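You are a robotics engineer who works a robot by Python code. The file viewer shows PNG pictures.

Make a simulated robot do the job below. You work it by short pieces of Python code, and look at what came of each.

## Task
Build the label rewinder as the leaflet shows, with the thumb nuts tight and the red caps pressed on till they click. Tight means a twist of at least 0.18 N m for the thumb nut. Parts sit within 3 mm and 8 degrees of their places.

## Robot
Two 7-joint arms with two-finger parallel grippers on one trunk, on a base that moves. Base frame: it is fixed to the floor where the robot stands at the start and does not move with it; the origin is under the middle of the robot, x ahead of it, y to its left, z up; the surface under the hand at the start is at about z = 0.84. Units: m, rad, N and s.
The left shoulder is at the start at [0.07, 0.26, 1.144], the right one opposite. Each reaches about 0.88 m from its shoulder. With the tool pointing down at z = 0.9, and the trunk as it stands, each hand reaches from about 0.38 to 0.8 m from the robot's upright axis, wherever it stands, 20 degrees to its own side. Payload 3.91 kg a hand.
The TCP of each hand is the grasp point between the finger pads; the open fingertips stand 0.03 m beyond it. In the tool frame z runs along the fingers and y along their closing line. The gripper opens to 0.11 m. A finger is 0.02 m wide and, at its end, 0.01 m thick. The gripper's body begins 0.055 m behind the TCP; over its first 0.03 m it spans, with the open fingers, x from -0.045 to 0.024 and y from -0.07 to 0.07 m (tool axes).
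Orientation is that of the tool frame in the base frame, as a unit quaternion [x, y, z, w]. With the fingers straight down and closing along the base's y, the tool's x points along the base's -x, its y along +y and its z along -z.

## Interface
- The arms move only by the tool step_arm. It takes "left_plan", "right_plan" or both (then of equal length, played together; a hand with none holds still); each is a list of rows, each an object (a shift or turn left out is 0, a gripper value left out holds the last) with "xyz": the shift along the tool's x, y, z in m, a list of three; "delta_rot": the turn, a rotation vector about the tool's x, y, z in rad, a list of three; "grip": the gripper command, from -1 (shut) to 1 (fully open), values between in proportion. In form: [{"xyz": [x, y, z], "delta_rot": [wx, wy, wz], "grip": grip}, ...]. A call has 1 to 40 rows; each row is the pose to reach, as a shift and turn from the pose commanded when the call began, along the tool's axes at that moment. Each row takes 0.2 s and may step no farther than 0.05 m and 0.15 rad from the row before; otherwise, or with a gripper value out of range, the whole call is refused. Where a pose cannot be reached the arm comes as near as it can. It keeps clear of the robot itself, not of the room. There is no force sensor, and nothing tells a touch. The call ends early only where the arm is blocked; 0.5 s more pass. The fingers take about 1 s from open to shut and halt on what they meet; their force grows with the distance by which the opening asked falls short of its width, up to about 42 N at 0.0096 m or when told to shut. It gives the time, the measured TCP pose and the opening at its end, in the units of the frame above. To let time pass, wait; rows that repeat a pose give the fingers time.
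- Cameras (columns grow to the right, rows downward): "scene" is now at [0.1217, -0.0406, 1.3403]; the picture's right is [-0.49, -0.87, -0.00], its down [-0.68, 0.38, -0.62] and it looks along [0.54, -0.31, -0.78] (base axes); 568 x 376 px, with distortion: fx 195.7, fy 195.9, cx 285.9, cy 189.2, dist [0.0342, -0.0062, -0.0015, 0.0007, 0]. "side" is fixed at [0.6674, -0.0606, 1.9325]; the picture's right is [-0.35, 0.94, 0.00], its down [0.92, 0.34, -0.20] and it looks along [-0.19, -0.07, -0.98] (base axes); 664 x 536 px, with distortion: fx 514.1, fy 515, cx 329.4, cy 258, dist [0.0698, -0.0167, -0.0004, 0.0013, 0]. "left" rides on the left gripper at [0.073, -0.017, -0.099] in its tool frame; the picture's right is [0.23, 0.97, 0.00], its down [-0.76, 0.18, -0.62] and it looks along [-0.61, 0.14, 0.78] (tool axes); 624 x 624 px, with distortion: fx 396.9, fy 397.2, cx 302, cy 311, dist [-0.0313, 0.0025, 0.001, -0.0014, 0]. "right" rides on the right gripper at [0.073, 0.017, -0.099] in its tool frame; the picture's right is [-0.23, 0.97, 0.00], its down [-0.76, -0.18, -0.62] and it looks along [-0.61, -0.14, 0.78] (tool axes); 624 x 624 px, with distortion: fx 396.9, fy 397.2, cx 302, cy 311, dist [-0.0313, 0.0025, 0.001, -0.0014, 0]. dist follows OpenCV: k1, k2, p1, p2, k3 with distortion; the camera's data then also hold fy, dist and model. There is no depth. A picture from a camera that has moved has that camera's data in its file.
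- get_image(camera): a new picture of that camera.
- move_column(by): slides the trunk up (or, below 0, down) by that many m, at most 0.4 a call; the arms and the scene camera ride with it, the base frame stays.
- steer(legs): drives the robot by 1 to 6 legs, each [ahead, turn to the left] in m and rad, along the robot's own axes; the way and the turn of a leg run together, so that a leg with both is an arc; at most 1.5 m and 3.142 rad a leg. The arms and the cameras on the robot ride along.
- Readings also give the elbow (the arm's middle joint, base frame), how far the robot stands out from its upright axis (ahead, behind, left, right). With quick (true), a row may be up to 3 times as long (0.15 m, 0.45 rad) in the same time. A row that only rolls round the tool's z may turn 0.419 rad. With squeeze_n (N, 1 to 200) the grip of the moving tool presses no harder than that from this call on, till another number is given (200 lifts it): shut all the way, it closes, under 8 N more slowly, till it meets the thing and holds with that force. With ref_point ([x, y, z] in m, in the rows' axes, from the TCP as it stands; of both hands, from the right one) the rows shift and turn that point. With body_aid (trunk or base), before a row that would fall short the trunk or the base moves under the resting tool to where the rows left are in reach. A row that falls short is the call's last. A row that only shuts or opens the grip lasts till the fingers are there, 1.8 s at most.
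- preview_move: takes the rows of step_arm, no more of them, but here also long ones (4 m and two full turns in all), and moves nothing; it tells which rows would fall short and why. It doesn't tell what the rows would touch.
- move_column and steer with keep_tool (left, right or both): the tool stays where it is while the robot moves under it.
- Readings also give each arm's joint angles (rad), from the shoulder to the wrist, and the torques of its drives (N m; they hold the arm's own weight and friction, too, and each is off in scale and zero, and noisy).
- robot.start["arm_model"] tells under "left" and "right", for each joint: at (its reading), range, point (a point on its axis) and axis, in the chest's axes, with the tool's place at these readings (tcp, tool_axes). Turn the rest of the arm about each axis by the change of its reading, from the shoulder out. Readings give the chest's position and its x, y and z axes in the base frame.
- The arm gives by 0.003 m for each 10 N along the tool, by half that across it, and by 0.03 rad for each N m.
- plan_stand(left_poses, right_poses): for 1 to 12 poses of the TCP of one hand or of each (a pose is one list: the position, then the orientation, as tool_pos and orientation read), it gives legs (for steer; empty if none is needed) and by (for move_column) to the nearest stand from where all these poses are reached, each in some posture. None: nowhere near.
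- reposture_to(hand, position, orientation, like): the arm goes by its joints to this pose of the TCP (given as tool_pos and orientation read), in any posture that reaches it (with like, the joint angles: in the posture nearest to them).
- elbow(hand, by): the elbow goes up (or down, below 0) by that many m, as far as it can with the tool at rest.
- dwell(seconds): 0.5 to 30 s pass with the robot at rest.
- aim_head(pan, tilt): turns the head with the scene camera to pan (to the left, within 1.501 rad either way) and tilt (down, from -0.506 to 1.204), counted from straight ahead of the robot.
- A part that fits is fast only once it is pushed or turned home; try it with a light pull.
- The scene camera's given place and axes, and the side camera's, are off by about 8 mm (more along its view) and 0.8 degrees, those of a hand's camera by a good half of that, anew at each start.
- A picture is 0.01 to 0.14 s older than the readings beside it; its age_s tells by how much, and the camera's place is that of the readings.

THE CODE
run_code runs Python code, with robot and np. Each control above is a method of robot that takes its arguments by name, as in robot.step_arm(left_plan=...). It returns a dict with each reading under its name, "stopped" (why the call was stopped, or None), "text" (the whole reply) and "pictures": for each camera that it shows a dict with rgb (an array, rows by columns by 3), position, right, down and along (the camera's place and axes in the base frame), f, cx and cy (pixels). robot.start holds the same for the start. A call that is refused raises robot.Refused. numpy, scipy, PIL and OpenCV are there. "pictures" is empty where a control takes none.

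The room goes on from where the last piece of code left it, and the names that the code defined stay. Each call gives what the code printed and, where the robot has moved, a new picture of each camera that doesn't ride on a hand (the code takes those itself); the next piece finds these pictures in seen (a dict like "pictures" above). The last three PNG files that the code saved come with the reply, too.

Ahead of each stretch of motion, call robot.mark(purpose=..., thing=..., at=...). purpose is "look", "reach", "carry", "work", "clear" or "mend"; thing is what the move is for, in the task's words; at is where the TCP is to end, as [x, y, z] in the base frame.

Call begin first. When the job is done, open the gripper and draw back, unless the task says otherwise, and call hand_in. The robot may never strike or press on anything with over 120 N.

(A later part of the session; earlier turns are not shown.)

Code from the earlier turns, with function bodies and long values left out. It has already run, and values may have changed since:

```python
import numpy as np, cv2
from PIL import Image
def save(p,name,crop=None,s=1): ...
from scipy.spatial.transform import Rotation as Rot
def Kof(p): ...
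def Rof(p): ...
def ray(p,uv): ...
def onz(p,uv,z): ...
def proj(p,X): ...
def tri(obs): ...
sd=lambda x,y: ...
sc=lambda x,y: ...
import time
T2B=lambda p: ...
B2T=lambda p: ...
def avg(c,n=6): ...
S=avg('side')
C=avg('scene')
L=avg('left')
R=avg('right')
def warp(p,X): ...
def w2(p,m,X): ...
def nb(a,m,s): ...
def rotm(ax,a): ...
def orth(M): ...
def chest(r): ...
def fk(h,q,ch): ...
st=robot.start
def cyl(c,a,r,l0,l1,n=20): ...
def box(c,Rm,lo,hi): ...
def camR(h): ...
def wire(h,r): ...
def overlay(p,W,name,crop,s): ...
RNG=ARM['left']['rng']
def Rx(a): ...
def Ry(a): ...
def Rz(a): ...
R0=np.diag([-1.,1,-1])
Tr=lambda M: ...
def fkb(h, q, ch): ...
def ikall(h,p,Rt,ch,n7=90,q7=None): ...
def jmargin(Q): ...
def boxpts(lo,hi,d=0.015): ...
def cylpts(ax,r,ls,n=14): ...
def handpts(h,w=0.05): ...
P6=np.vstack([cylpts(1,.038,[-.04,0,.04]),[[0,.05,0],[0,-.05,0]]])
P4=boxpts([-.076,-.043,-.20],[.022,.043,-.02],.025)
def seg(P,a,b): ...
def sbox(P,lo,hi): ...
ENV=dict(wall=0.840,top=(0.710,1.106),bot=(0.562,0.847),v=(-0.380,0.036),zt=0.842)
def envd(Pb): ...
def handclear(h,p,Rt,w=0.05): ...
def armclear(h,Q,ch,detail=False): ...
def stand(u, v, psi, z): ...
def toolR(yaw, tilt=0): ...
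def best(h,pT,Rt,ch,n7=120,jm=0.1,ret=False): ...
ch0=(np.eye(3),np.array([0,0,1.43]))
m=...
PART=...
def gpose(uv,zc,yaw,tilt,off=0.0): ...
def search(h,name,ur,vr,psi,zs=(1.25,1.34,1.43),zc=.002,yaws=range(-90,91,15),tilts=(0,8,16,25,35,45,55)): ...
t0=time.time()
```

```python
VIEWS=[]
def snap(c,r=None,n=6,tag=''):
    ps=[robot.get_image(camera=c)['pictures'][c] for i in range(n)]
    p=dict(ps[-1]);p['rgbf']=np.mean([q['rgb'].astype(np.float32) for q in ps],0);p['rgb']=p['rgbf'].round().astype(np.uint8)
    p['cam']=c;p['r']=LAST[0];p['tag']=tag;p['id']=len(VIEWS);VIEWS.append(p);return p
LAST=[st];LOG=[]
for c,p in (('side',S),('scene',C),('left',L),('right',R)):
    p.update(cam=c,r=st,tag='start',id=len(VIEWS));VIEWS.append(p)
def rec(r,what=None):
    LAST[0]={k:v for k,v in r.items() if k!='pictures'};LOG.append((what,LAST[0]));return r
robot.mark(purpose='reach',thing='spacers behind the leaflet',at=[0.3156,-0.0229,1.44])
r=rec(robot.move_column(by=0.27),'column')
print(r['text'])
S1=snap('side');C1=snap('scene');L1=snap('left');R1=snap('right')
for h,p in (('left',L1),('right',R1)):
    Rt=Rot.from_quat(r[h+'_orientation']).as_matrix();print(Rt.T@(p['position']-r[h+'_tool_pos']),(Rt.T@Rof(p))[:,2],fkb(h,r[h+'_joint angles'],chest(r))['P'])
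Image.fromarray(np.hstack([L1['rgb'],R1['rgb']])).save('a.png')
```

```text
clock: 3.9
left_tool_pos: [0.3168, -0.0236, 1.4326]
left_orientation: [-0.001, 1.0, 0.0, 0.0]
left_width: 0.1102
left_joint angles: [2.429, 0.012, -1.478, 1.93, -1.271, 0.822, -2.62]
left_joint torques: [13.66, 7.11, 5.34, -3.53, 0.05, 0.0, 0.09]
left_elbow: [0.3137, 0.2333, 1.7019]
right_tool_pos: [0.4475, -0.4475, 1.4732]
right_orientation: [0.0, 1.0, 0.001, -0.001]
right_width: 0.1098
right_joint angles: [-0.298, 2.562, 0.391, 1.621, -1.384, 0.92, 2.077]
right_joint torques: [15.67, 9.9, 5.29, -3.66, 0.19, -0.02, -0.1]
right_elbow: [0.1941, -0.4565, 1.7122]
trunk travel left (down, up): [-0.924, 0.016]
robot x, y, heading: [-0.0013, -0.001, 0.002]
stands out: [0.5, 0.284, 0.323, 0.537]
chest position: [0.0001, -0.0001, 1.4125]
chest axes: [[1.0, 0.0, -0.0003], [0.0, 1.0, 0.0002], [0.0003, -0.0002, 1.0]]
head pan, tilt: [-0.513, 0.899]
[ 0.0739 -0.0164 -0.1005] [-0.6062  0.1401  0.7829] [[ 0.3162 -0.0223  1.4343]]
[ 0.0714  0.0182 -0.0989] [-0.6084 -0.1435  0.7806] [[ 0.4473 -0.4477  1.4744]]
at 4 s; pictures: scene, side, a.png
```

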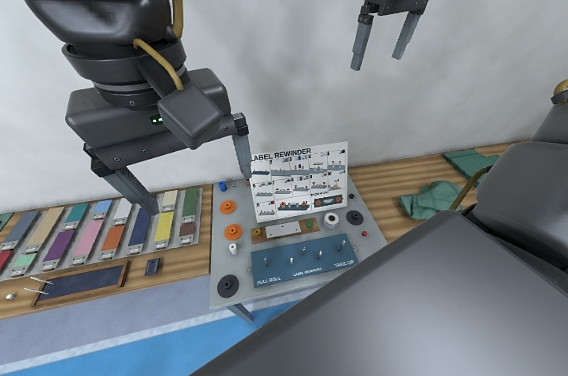

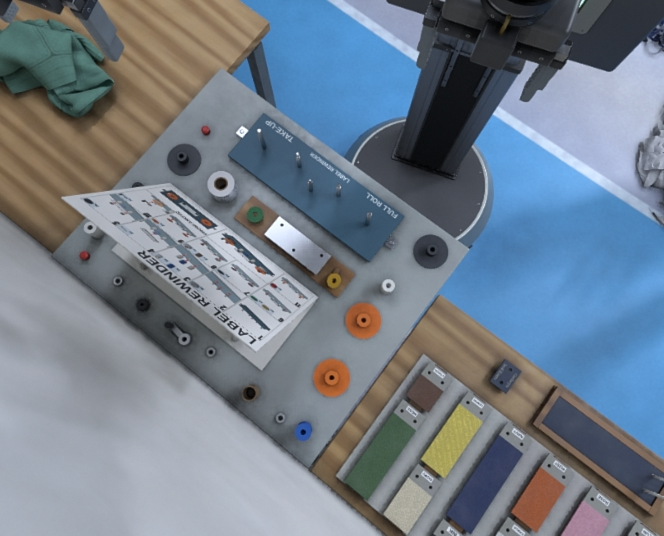

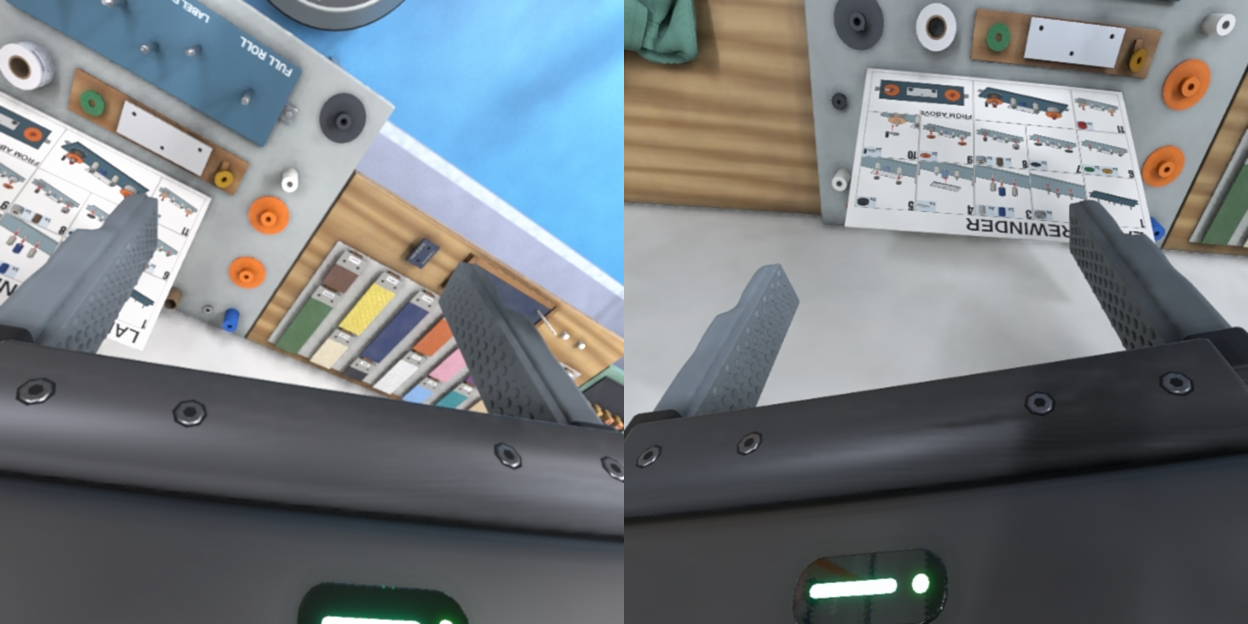

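```python
for p in (L,L1,R,R1,C,C1): print(p['position'],p['along'],p['right'])
for z in (.15,.2,.25,.3): print(z,onz(S1,(393,158),z),onz(S1,(457,181),z),[onz(S1,uv,z) for uv in [(351,163),(488,200),(400,121),(470,232)]])
for uv in [(421,72),(513,73),(450,66),(492,82)]:
    print([onz(S1,uv,z) for z in (.8,.95,1.1)])
save(S1,'s.png',(330,0,664,260),4)
Image.fromarray(np.hstack([cv2.resize(L1['rgb'][40:350,0:310],None,fx=2.5,fy=2.5,interpolation=cv2.INTER_CUBIC),cv2.resize(R1['rgb'][0:310,290:600][::-1,::-1],None,fx=2.5,fy=2.5,interpolation=cv2.INTER_CUBIC)])).save('a.png')
```

```text
[ 0.2424 -0.0396  1.2645] [ 0.606   0.1417 -0.7827] [-0.2286  0.9736 -0.0008]
[ 0.2429 -0.0401  1.5331] [ 0.6059  0.1413 -0.7829] [-0.227   0.9739  0.0001]
[ 0.3748 -0.429   1.3032] [ 0.6074 -0.1424 -0.7815] [ 0.2271  0.9739 -0.0009]
[ 0.3763 -0.4295  1.5723] [ 0.6068 -0.1419 -0.7821] [ 0.2276  0.9737 -0.0002]
[ 0.1217 -0.0406  1.3403] [ 0.5421 -0.3058 -0.7827] [-0.4914 -0.8709 -0.0001]
[ 0.1219 -0.0407  1.6081] [ 0.542  -0.3058 -0.7828] [-0.4914 -0.8709  0.    ]
0.15 [-0.112  -0.0987  0.15  ] [-0.1072  0.1476  0.15  ] [array([-0.0409, -0.237 ,  0.15  ]), array([-0.0763,  0.2731,  0.15  ]), array([-0.2584, -0.1217,  0.15  ]), array([0.059 , 0.2482, 0.15  ])]
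0.2 [-0.0902 -0.0976  0.2   ] [-0.0855  0.1418  0.2   ] [array([-0.0211, -0.232 ,  0.2   ]), array([-0.0554,  0.2637,  0.2   ]), array([-0.2324, -0.1199,  0.2   ]), array([0.076 , 0.2395, 0.2   ])]
0.25 [-0.0683 -0.0966  0.25  ] [-0.0638  0.136   0.25  ] [array([-0.0012, -0.2271,  0.25  ]), array([-0.0346,  0.2544,  0.25  ]), array([-0.2064, -0.1182,  0.25  ]), array([0.0931, 0.2308, 0.25  ])]
0.3 [-0.0464 -0.0955  0.3   ] [-0.0421  0.1301  0.3   ] [array([ 0.0187, -0.2221,  0.3   ]), array([-0.0137,  0.245 ,  0.3   ]), array([-0.1805, -0.1165,  0.3   ]), array([0.1102, 0.2222, 0.3   ])]
[array([-0.0567, -0.0929,  0.8   ]), array([ 0.0392, -0.0886,  0.95  ]), array([ 0.1351, -0.0844,  1.1   ])]
[array([-0.1267,  0.1135,  0.8   ]), array([-0.0215,  0.0904,  0.95  ]), array([0.0837, 0.0674, 1.1   ])]
[array([-0.0947, -0.0326,  0.8   ]), array([ 0.0063, -0.0363,  0.95  ]), array([ 0.1072, -0.04  ,  1.1   ])]
[array([-0.0882,  0.0738,  0.8   ]), array([0.0119, 0.056 , 0.95  ]), array([0.112 , 0.0382, 1.1   ])]
at 4 s; pictures: s.png, a.png
```

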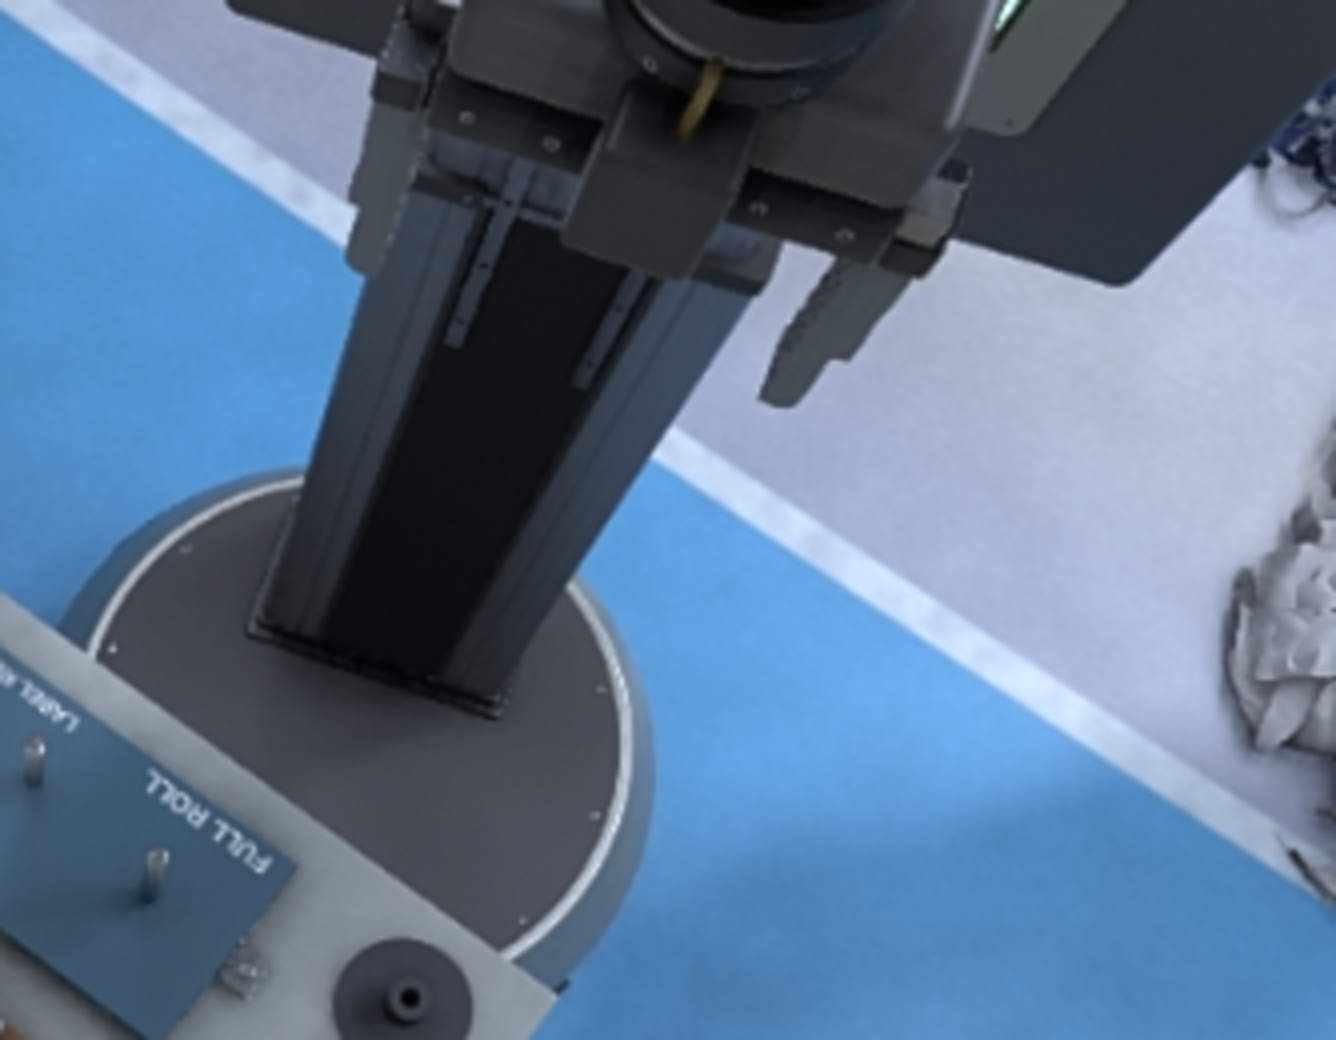

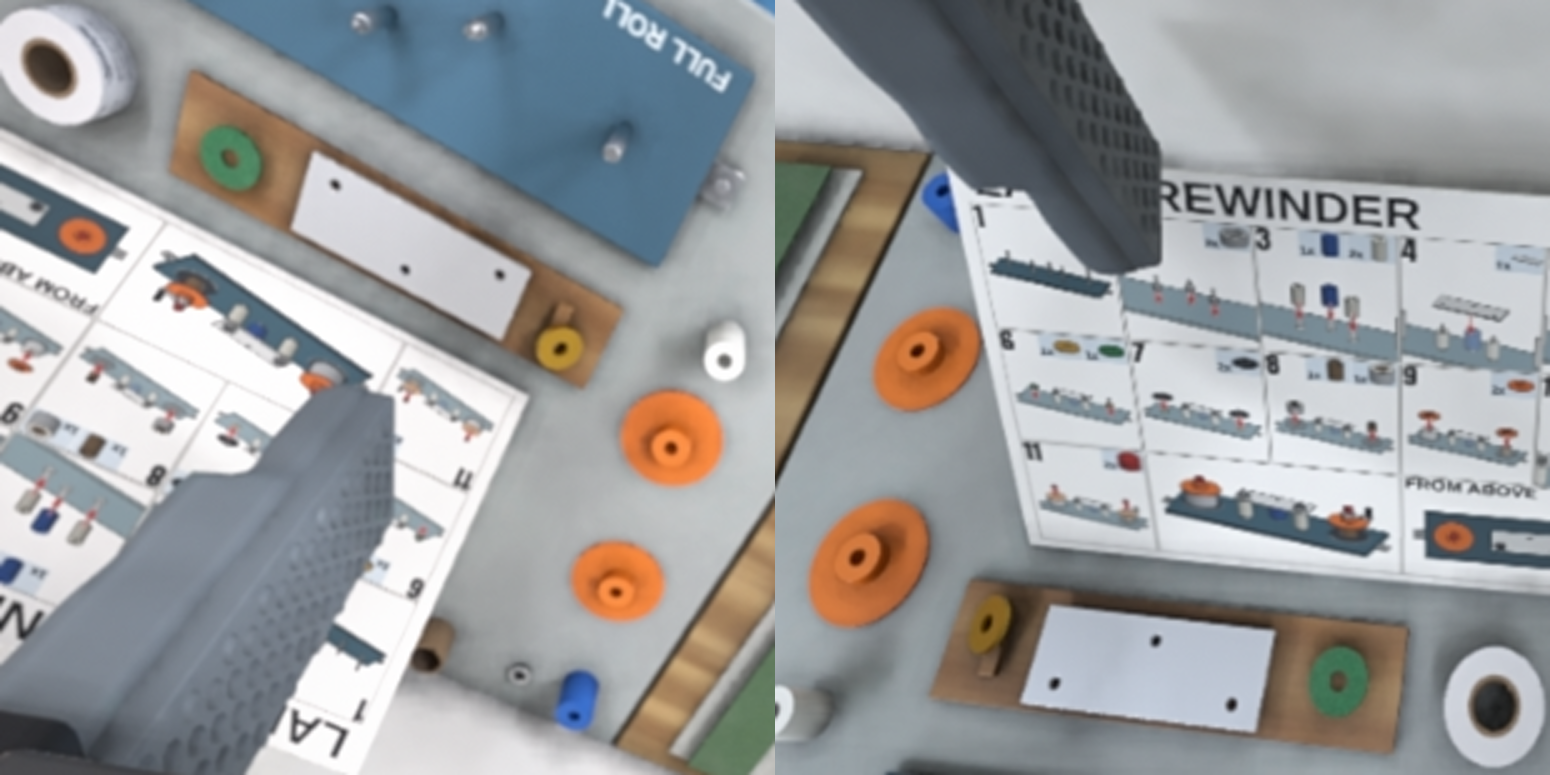

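```python
def fmt(o,n=4): return [(round(a*1000),round(b*1000),round(c*1000),y,t,z,k) for a,b,c,y,t,z,k in o[:n]]
for name,h in [('sp2','left'),('crank','left'),('sp1','right'),('nut1','right'),('sp3','left'),('blue','left'),('core','left'),('w2','right'),('red2','right')]:
    for ur in (.16,.21):
        o=search(h,name,ur,-.118,0,zs=(1.41,),tilts=(0,4,8,12,16,25,35),yaws=range(-60,61,15))
        print(name,h,ur,fmt(o,2),' low',fmt([x for x in o if abs(x[4])<=16],3))
for p,uv in ((C,(245,317)),(C1,(251,322))): print(B2T(onz(p,uv,0)))
save(C1,'c.png',(195,255,345,345),8)
```

```text
sp2 left 0.16 [(5, 6, 5, -60, 16, 1.41, 0), (5, 5, 6, -60, 12, 1.41, 0)]  low [(5, 6, 5, -60, 16, 1.41, 0), (5, 5, 6, -60, 12, 1.41, 0), (3, 11, 3, -45, 12, 1.41, 0)]
sp2 left 0.21 [(9, 15, 9, 0, 4, 1.41, 0), (8, 11, 8, 15, 4, 1.41, 0)]  low [(9, 15, 9, 0, 4, 1.41, 0), (8, 11, 8, 15, 4, 1.41, 0), (8, 8, 10, -45, 8, 1.41, 0)]
crank left 0.16 [(3, 11, 3, -30, 16, 1.41, 0), (3, 5, 3, 120, -35, 1.41, 0)]  low [(3, 11, 3, -30, 16, 1.41, 0), (1, 8, 1, -15, 12, 1.41, 0), (0, 6, 0, -30, 12, 1.41, 0)]
crank left 0.21 [(8, 14, 8, -15, 16, 1.41, 0), (6, 8, 6, -15, 12, 1.41, 0)]  low [(8, 14, 8, -15, 16, 1.41, 0), (6, 8, 6, -15, 12, 1.41, 0), (6, 6, 9, -30, 12, 1.41, 0)]
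sp1 right 0.16 [(15, 15, 20, 60, 35, 1.41, 25), (13, 13, 17, 240, -35, 1.41, 16)]  low [(9, 9, 11, 30, 8, 1.41, 1), (9, 9, 11, -30, 8, 1.41, 4), (8, 11, 8, 15, 8, 1.41, 0)]
sp1 right 0.21 [(15, 15, 19, 60, 35, 1.41, 23), (13, 13, 15, 240, -35, 1.41, 16)]  low [(9, 9, 11, 30, 8, 1.41, 9), (9, 9, 11, -30, 8, 1.41, 3), (9, 11, 9, 15, 8, 1.41, 0)]
nut1 right 0.16 [(9, 9, 11, 0, 8, 1.41, 2), (5, 9, 5, -30, 12, 1.41, 0)]  low [(9, 9, 11, 0, 8, 1.41, 2), (5, 9, 5, -30, 12, 1.41, 0), (5, 5, 11, 15, 8, 1.41, 2)]
nut1 right 0.21 [(9, 9, 9, 0, 8, 1.41, 0), (7, 9, 7, -30, 12, 1.41, 0)]  low [(9, 9, 9, 0, 8, 1.41, 0), (7, 9, 7, -30, 12, 1.41, 0), (5, 5, 8, 15, 8, 1.41, 0)]
sp3 left 0.16 [(27, 27, 32, 0, 25, 1.41, 63), (20, 20, 35, -15, 25, 1.41, 69)]  low [(18, 18, 45, 0, 16, 1.41, 63), (14, 14, 43, -15, 16, 1.41, 68), (14, 14, 43, 15, 16, 1.41, 59)]
sp3 left 0.21 [(27, 27, 32, 0, 25, 1.41, 39), (20, 20, 30, 15, 25, 1.41, 42)]  low [(18, 18, 46, 0, 16, 1.41, 64), (14, 14, 44, -15, 16, 1.41, 64), (14, 14, 42, 15, 16, 1.41, 61)]
blue left 0.16 [(32, 35, 32, 0, 25, 1.41, 75), (28, 28, 34, 15, 25, 1.41, 72)]  low [(26, 26, 46, 0, 16, 1.41, 85), (22, 22, 48, -15, 16, 1.41, 93), (22, 22, 47, 15, 16, 1.41, 75)]
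blue left 0.21 [(31, 35, 31, 0, 25, 1.41, 37), (28, 28, 35, 15, 25, 1.41, 40)]  low [(26, 26, 46, 0, 16, 1.41, 77), (22, 22, 45, -15, 16, 1.41, 81), (22, 22, 48, 15, 16, 1.41, 72)]
core left 0.16 [(17, 17, 27, -30, 25, 1.41, 50), (16, 17, 16, 150, -35, 1.41, 9)]  low [(15, 15, 22, -30, 16, 1.41, 37), (12, 12, 12, -15, 12, 1.41, 2), (10, 10, 15, 0, 8, 1.41, 31)]
core left 0.21 [(17, 17, 27, -30, 25, 1.41, 40), (16, 17, 16, -15, 16, 1.41, 5)]  low [(16, 17, 16, -15, 16, 1.41, 5), (15, 15, 28, -30, 16, 1.41, 44), (12, 12, 17, -15, 12, 1.41, 8)]
w2 right 0.16 [(51, 52, 51, 60, 12, 1.41, 69), (51, 55, 51, 60, 16, 1.41, 73)]  low [(51, 52, 51, 60, 12, 1.41, 69), (51, 55, 51, 60, 16, 1.41, 73), (50, 50, 52, 60, 8, 1.41, 66)]
w2 right 0.21 [(50, 50, 52, 60, 8, 1.41, 46), (50, 52, 50, 60, 12, 1.41, 42)]  low [(50, 50, 52, 60, 8, 1.41, 46), (50, 52, 50, 60, 12, 1.41, 42), (49, 51, 49, 45, 12, 1.41, 36)]
red2 right 0.16 [(25, 26, 25, 15, 25, 1.41, 48), (20, 20, 34, 30, 25, 1.41, 55)]  low [(20, 20, 24, 15, 16, 1.41, 50), (18, 18, 37, 30, 16, 1.41, 56), (15, 15, 22, 15, 12, 1.41, 55)]
red2 right 0.21 [(25, 26, 25, 15, 25, 1.41, 34), (20, 20, 36, 30, 25, 1.41, 44)]  low [(20, 20, 29, 15, 16, 1.41, 50), (19, 19, 20, 0, 12, 1.41, 23), (18, 18, 41, 30, 16, 1.41, 49)]
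[0.3067 0.1995 0.    ]
[0.3056 0.2021 0.    ]
at 4 s; pictures: c.png
```

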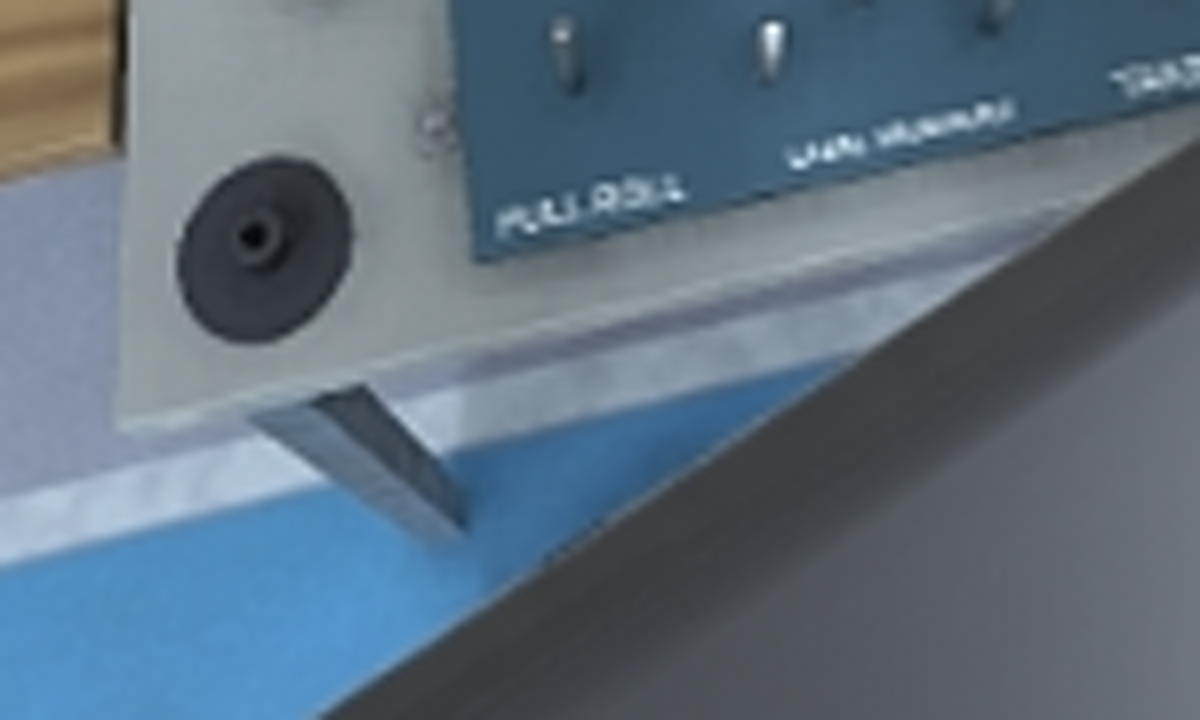

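```python
def show(h,p,Rt,ch,n=7,n7=240):
    Q=ikall(h,p,Rt,ch,n7)
    Q=Q[jmargin(Q)>0.05]
    if not len(Q): print('  none');return
    D=armclear(h,Q,ch,True);E=B2T(fkb(h,Q,ch)['E']);o=np.lexsort((Q[:,2],Q[:,1]>1.57))
    for i in o[np.unique(np.linspace(0,len(o)-1,n).round().astype(int))]: print('  ',np.round(Q[i],2),np.round(E[i],2),(D[i]*1000).round().astype(int))
chN=stand(.2,-.118,0,1.4125);chA=stand(-.05,-.118,0,1.4125)
print('sp2');show('left',*gpose(PART['sp2'],.002,0,4),chN,12)
print('sp1');show('right',*gpose(PART['sp1'],.002,30,8),chN,12)
print('nut1');show('right',*gpose(PART['nut1'],.002,0,8),chN,12)
print('sp3');show('left',*gpose(PART['sp3'],.002,0,12),chN)
print('pinB left');show('left',T2B([.385,-.125,.97]),toolR(0,8),chA,10)
print('pinA right');show('right',T2B([.355,-.18,.97]),toolR(0,8),chA,10)
```

```text
sp2
   [ 1.3  -0.21 -2.49  0.78 -0.71  0.28  2.85] [0.62 0.05 1.29] [ 22  -1  45 137  55 108]
   [ 1.22 -0.17 -2.18  0.66 -0.91  0.12  2.57] [0.61 0.05 1.27] [ 16  -2  40 121  55 105]
   [ 1.12 -0.14 -1.8   0.54 -1.06 -0.14  2.27] [0.6  0.06 1.25] [  7  14  43 109  54 100]
   [ 1.04 -0.12 -1.38  0.48 -1.11 -0.48  2.  ] [0.59 0.07 1.23] [  5   5  47 102  54  96]
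   [ 0.92 -0.09 -0.95  0.53 -1.06 -0.85  1.72] [0.58 0.08 1.2 ] [19 -2 47 98 53 89]
   [ 0.78 -0.1  -0.61  0.66 -0.92 -1.16  1.42] [0.55 0.09 1.16] [ 20   4  44 104  53  75]
   [ 0.68 -0.12 -0.45  0.77 -0.72 -1.32  1.14] [0.53 0.08 1.14] [ 17  -2  26 111  54  60]
   [ 0.61 -0.16 -0.39  0.86 -0.44 -1.4   0.84] [0.51 0.07 1.12] [ 14   0   9 119  51  46]
   [ 0.57 -0.19 -0.37  0.91 -0.15 -1.44  0.56] [0.49 0.06 1.12] [ 16  -2   4 125  49  37]
   [ 0.56 -0.23 -0.37  0.91  0.14 -1.44  0.29] [0.49 0.05 1.12] [ 22   0  14 129  49  31]
   [ 0.56 -0.28 -0.34  0.86  0.45 -1.4  -0.01] [0.49 0.03 1.12] [ 31  -2   7 132  50  30]
   [ 0.6  -0.35 -0.26  0.78  0.7  -1.32 -0.29] [0.49 0.01 1.14] [ 22   0  -1 134  54  34]
sp1
   [ 1.39  0.19 -2.5   1.14 -0.49  0.1   2.2 ] [ 0.63 -0.43  1.32] [ 24   2  58 135  51 147]
   [ 1.21  0.32 -1.95  1.06 -0.84 -0.1   1.82] [ 0.61 -0.47  1.27] [ 17   5  51 143  50 147]
   [ 0.99  0.35 -1.36  0.97 -1.08 -0.43  1.47] [ 0.58 -0.48  1.22] [ 14  10  42 127  50 136]
   [ 0.76  0.27 -0.72  0.92 -1.18 -0.86  1.09] [ 0.54 -0.46  1.16] [ 25   6  45 121  51 113]
   [ 0.61  0.15 -0.27  0.96 -1.09 -1.2   0.72] [ 0.51 -0.43  1.12] [ 24   3  48 119  52  86]
   [ 0.52  0.06 -0.06  1.05 -0.86 -1.38  0.36] [ 0.48 -0.4   1.1 ] [ 19   0  48 124  47  63]
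   [ 0.44 -0.1  -0.02  1.17  0.25 -1.48 -0.72] [ 0.46 -0.34  1.08] [ 30  -2   8 139  36  27]
   [ 0.47 -0.15 -0.01  1.12  0.61 -1.44 -1.07] [ 0.47 -0.32  1.09] [ 21  -2   6 135  43  26]
   [ 0.43 -0.06  0.01  1.17 -0.17 -1.48 -0.34] [ 0.46 -0.36  1.08] [ 30  -2   9 138  35  33]
   [ 0.49 -0.18  0.01  1.09  0.73 -1.42 -1.19] [ 0.47 -0.31  1.1 ] [ 20  -2   6 132  47  27]
   [ 0.55 -0.24  0.12  1.02  0.95 -1.33 -1.47] [ 0.49 -0.29  1.11] [ 20  -2   5 125  50  33]
   [ 0.67 -0.35  0.44  0.93  1.15 -1.09 -1.85] [ 0.51 -0.26  1.15] [ 26  -2  12 119  50  47]
nut1
   [ 1.36 -0.01 -2.49  1.02 -0.61  0.1   2.82] [ 0.63 -0.36  1.31] [ 24   0  46 135  54 128]
   [ 1.23  0.09 -2.06  0.93 -0.88 -0.1   2.5 ] [ 0.62 -0.38  1.27] [ 16   2  50 118  52 127]
   [ 1.07  0.14 -1.57  0.85 -1.06 -0.4   2.17] [ 0.6  -0.4   1.23] [  6  13  52  96  51 120]
   [ 0.88  0.13 -1.02  0.81 -1.12 -0.8   1.82] [ 0.57 -0.4   1.18] [ 16   4  54  90  50 105]
   [ 0.73  0.09 -0.63  0.86 -1.04 -1.11  1.49] [ 0.54 -0.39  1.15] [23  1 27 97 50 87]
   [ 0.62  0.03 -0.4   0.95 -0.84 -1.3   1.17] [ 0.51 -0.38  1.12] [ 21  -2   4 108  51  67]
   [ 0.54 -0.02 -0.3   1.03 -0.57 -1.39  0.84] [ 0.49 -0.36  1.1 ] [ 18   0  -4 120  47  51]
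   [ 0.48 -0.12 -0.27  1.08  0.13 -1.44  0.16] [ 0.47 -0.33  1.09] [ 29  -1  -3 133  44  29]
   [ 0.48 -0.09 -0.27  1.09 -0.08 -1.44  0.36] [ 0.47 -0.34  1.09] [ 23  -1   8 131  43  33]
   [ 0.49 -0.17 -0.25  1.05  0.47 -1.41 -0.16] [ 0.47 -0.31  1.1 ] [ 29  -1   6 134  46  24]
   [ 0.52 -0.25 -0.18  0.97  0.76 -1.34 -0.49] [ 0.48 -0.28  1.11] [ 21  -2  32 134  49  26]
   [ 0.58 -0.35  0.02  0.89  0.99 -1.18 -0.82] [ 0.49 -0.25  1.13] [ 18  -2  54 133  52  33]
sp3
   [ 1.39  0.25 -2.49  1.19 -0.51 -0.04  2.67] [0.63 0.22 1.32] [ 33  42 133 139  50 152]
   [ 0.96  0.43 -1.36  1.06 -1.01 -0.53  1.97] [0.57 0.27 1.21] [ 28  70 149 203  46 144]
   [ 0.6   0.27 -0.42  1.06 -1.03 -1.12  1.29] [0.5  0.23 1.12] [ 34  54 132 202  46  99]
   [ 0.44  0.09 -0.07  1.18 -0.57 -1.37  0.62] [0.46 0.18 1.08] [ 31  56 138 180  35  58]
   [ 0.4  -0.03 -0.04  1.23  0.13 -1.41 -0.09] [0.44 0.13 1.08] [ 44  43 122 165  30  32]
   [ 0.47 -0.17  0.07  1.13  0.78 -1.31 -0.79] [0.47 0.08 1.09] [ 30   0  65 140  42  25]
   [ 1.4  -0.31  2.5   1.19  0.48 -0.03 -2.62] [0.63 0.04 1.32] [ 32  55 137 144  50 114]
pinB left
   [ 1.69 -0.33 -2.51  1.68 -0.64 -0.11 -2.75] [0.37 0.   1.43] [387 283 288 396 148 112]
   [ 1.57 -0.2  -2.3   1.66 -0.88 -0.19 -2.87] [0.39 0.04 1.39] [380 286 290 361 149 120]
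   [ 0.46 -0.02 -1.11  1.66  0.84 -1.94  0.29] [0.2  0.11 1.08] [434 285 289 366  32  24]
   [ 0.39 -0.04 -1.    1.69  0.6  -1.92  0.41] [0.18 0.1  1.07] [431 282 287 377  27  13]
   [ 0.34 -0.07 -0.88  1.7   0.36 -1.9   0.54] [0.16 0.09 1.06] [428 280 286 387  24   3]
   [ 0.29 -0.11 -0.75  1.71  0.07 -1.89  0.69] [0.15 0.08 1.06] [427 278 286 399  24  -9]
   [ 0.25 -0.15 -0.64  1.71 -0.17 -1.89  0.82] [0.14 0.07 1.06] [426 277 286 407  27 -20]
   [ 0.22 -0.2  -0.53  1.7  -0.41 -1.9   0.94] [0.13 0.05 1.06] [427 277 287 414  27 -30]
   [ 0.21 -0.26 -0.42  1.68 -0.65 -1.92  1.07] [0.12 0.03 1.06] [428 276 287 420  26 -38]
   [ 0.2  -0.33 -0.3   1.65 -0.89 -1.95  1.19] [0.12 0.01 1.07] [430 273 288 425  29 -40]
pinA right
   [ 1.66 -0.15 -2.49  1.91 -0.7  -0.31 -2.77] [ 0.39 -0.3   1.42] [378 309 324 378 149 125]
   [ 1.59 -0.07 -2.36  1.9  -0.84 -0.34 -2.82] [ 0.4  -0.33  1.4 ] [377 310 325 359 149 130]
   [ 1.47  0.03 -2.16  1.88 -1.06 -0.4  -2.9 ] [ 0.4  -0.37  1.36] [376 312 318 333 149 136]
   [ 1.37  0.09 -2.    1.86 -1.22 -0.46 -2.95] [ 0.39 -0.39  1.32] [376 304 308 318 149 136]
   [ 0.22  0.07 -0.81  1.93  0.31 -1.95  0.51] [ 0.13 -0.38  1.05] [459 307 323 411  11  21]
   [ 0.19  0.04 -0.73  1.93  0.18 -1.94  0.56] [ 0.11 -0.37  1.04] [458 306 323 420  10  13]
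   [ 0.14 -0.01 -0.62  1.93 -0.02 -1.94  0.64] [ 0.1  -0.36  1.04] [457 305 323 432  11   2]
   [ 0.12 -0.05 -0.55  1.93 -0.15 -1.94  0.69] [ 0.09 -0.34  1.04] [457 304 323 439  13  -6]
   [ 0.09 -0.12 -0.44  1.92 -0.35 -1.95  0.77] [ 0.08 -0.32  1.04] [456 304 324 449  11 -19]
   [ 0.07 -0.16 -0.37  1.92 -0.48 -1.96  0.82] [ 0.08 -0.31  1.04] [456 303 324 454  11 -28]
at 4 s; pictures: none, as the robot has not moved
```

```python
ch=chest(LAST[0]);q0=np.array(LAST[0]['right_joint angles'])
pR=np.array([.50,-.36,1.12]);RR=Rz(np.radians(50))@R0@Ry(-np.radians(8))
show('right',pR,RR,ch,8)
Q=ikall('right',pR,RR,ch,360);Q=Q[(jmargin(Q)>.1)&(Q[:,1]<1.57)]
qR=Q[np.argmin(np.abs(Q[:,2]+1.9))];print(qR)
Qp=q0+(qR-q0)*np.linspace(0,1,11)[:,None];F=fkb('right',Qp,ch)
for i in range(11): print(B2T(F['P'][i]),B2T(F['Rt'][i][:,2]),(handclear('right',F['P'][i],F['Rt'][i],.11)*1000).round(),(armclear('right',Qp[i],ch,True)*1000).round())
```

```text
[ 2.03  0.81 -2.46  1.92 -0.82  0.1   1.72] [ 0.47 -0.4   1.51] [219 205 244 301 295 196]
   [ 1.89  0.89 -2.2   1.9  -1.02  0.06  1.67] [ 0.47 -0.42  1.48] [216 204 245 303 295 204]
   [ 1.68  0.95 -1.85  1.88 -1.23 -0.    1.62] [ 0.46 -0.43  1.43] [211 203 245 305 295 210]
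   [ 1.76 -0.3   1.97  1.87  1.3  -0.02  2.3 ] [ 0.47 -0.04  1.47] [209 196 240 302 296 120]
   [ 1.89 -0.23  2.19  1.9   1.07  0.04  2.25] [ 0.47 -0.06  1.51] [215 196 240 300 296 119]
   [ 1.99 -0.15  2.38  1.91  0.87  0.09  2.2 ] [ 0.47 -0.09  1.54] [219 197 241 298 296 119]
   [-0.99  2.48  0.38  1.93 -0.55  0.14  1.79] [ 0.47 -0.36  1.56] [222 205 243 298 295 181]
   [-1.06  2.38  0.57  1.92 -0.73  0.12  1.74] [ 0.47 -0.39  1.53] [220 205 244 300 295 191]
[ 1.7318  0.9406 -1.9305  1.8844 -1.1845  0.0117  1.6295]
[ 0.5612 -0.2925  1.4744] [-0.0004  0.001  -1.    ] [230. 359. 410.] [[224. 534. 588. 449. 656. 165.]]
[ 0.5444 -0.3951  1.4617] [ 0.0772  0.0582 -0.9953] [252. 361. 411.] [[256. 531. 587. 495. 639. 187.]]
[ 0.5206 -0.4692  1.4159] [ 0.1156  0.1316 -0.9845] [280. 341. 392.] [[288. 505. 571. 530. 589. 204.]]
[ 0.5024 -0.5058  1.3468] [ 0.1219  0.219  -0.9681] [299. 306. 357.] [[309. 462. 532. 548. 516. 219.]]
[ 0.4964 -0.5033  1.2699] [ 0.101   0.3089 -0.9457] [303. 263. 305.] [[311. 402. 472. 547. 435. 232.]]
[ 0.5026 -0.4671  1.1999] [ 0.0584  0.3837 -0.9216] [293. 223. 247.] [[296. 329. 397. 525. 360. 241.]]
[ 0.5165 -0.4081  1.1471] [ 0.0036  0.4254 -0.905 ] [275. 154. 195.] [[271. 255. 318. 487. 303. 243.]]
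[ 0.5328 -0.3397  1.1148] [-0.0465  0.4211 -0.9058] [253. 100. 126.] [[244. 200. 252. 432. 271. 237.]]
[ 0.5485 -0.275   1.1017] [-0.0689  0.366  -0.9281] [232.  73.  74.] [[223. 182. 219. 379. 262. 229.]]
[ 0.5648 -0.2241  1.104 ] [-0.0405  0.2646 -0.9635] [210.  56.  71.] [[210. 186. 225. 339. 272. 220.]]
[ 0.5851 -0.193   1.12  ] [ 0.0533  0.1286 -0.9903] [186.  45.  87.] [[212. 203. 245. 305. 295. 209.]]
at 4 s; pictures: none, as the robot has not moved
```

```python
pR=np.array([.48,-.41,1.18])
Q=ikall('right',pR,RR,ch,720);Q=Q[(jmargin(Q)>.1)&(Q[:,1]<1.57)]
qR=Q[np.argmin(np.abs(Q[:,2]+1.95))];print(qR)
robot.mark(purpose='reach',thing='spacer behind the right end of the leaflet',at=pR.tolist())
r=rec(robot.reposture_to(hand='right',position=pR.tolist(),orientation=Rot.from_matrix(RR).as_quat().tolist(),like=qR.tolist()),'repost R')
print(r['text'])
R2=snap('right');S2=snap('side');C2=snap('scene')
save(R2,'a.png',(0,0,624,440),2)
```

```text
[ 1.9127  1.0714 -1.9532  1.9266 -1.2992  0.1276  1.548 ]
clock: 9.4
left_tool_pos: [0.3152, -0.0233, 1.434]
left_orientation: [-0.001, 1.0, 0.0, 0.0]
left_width: 0.1102
left_joint angles: [2.417, 0.009, -1.473, 1.939, -1.272, 0.81, -2.609]
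left_joint torques: [13.5, 6.6, 5.45, -3.49, 0.04, 0.0, 0.1]
left_elbow: [0.3179, 0.23, 1.7027]
right_tool_pos: [0.4811, -0.4108, 1.18]
right_orientation: [-0.421, 0.904, 0.031, 0.064]
right_width: 0.1098
right_joint angles: [1.916, 1.072, -1.976, 1.925, -1.278, 0.124, 1.545]
right_joint torques: [19.29, -3.68, 9.69, 0.19, 0.57, -0.01, -0.12]
right_elbow: [0.2706, -0.5786, 1.4754]
trunk travel left (down, up): [-0.924, 0.016]
robot x, y, heading: [-0.0013, -0.001, 0.002]
stands out: [0.541, 0.284, 0.323, 0.657]
chest position: [0.0007, -0.0004, 1.4174]
chest axes: [[1.0, 0.0, -0.0002], [0.0, 1.0, 0.0003], [0.0002, -0.0003, 1.0]]
head pan, tilt: [-0.513, 0.899]
at 9 s; pictures: scene, side, a.png
```

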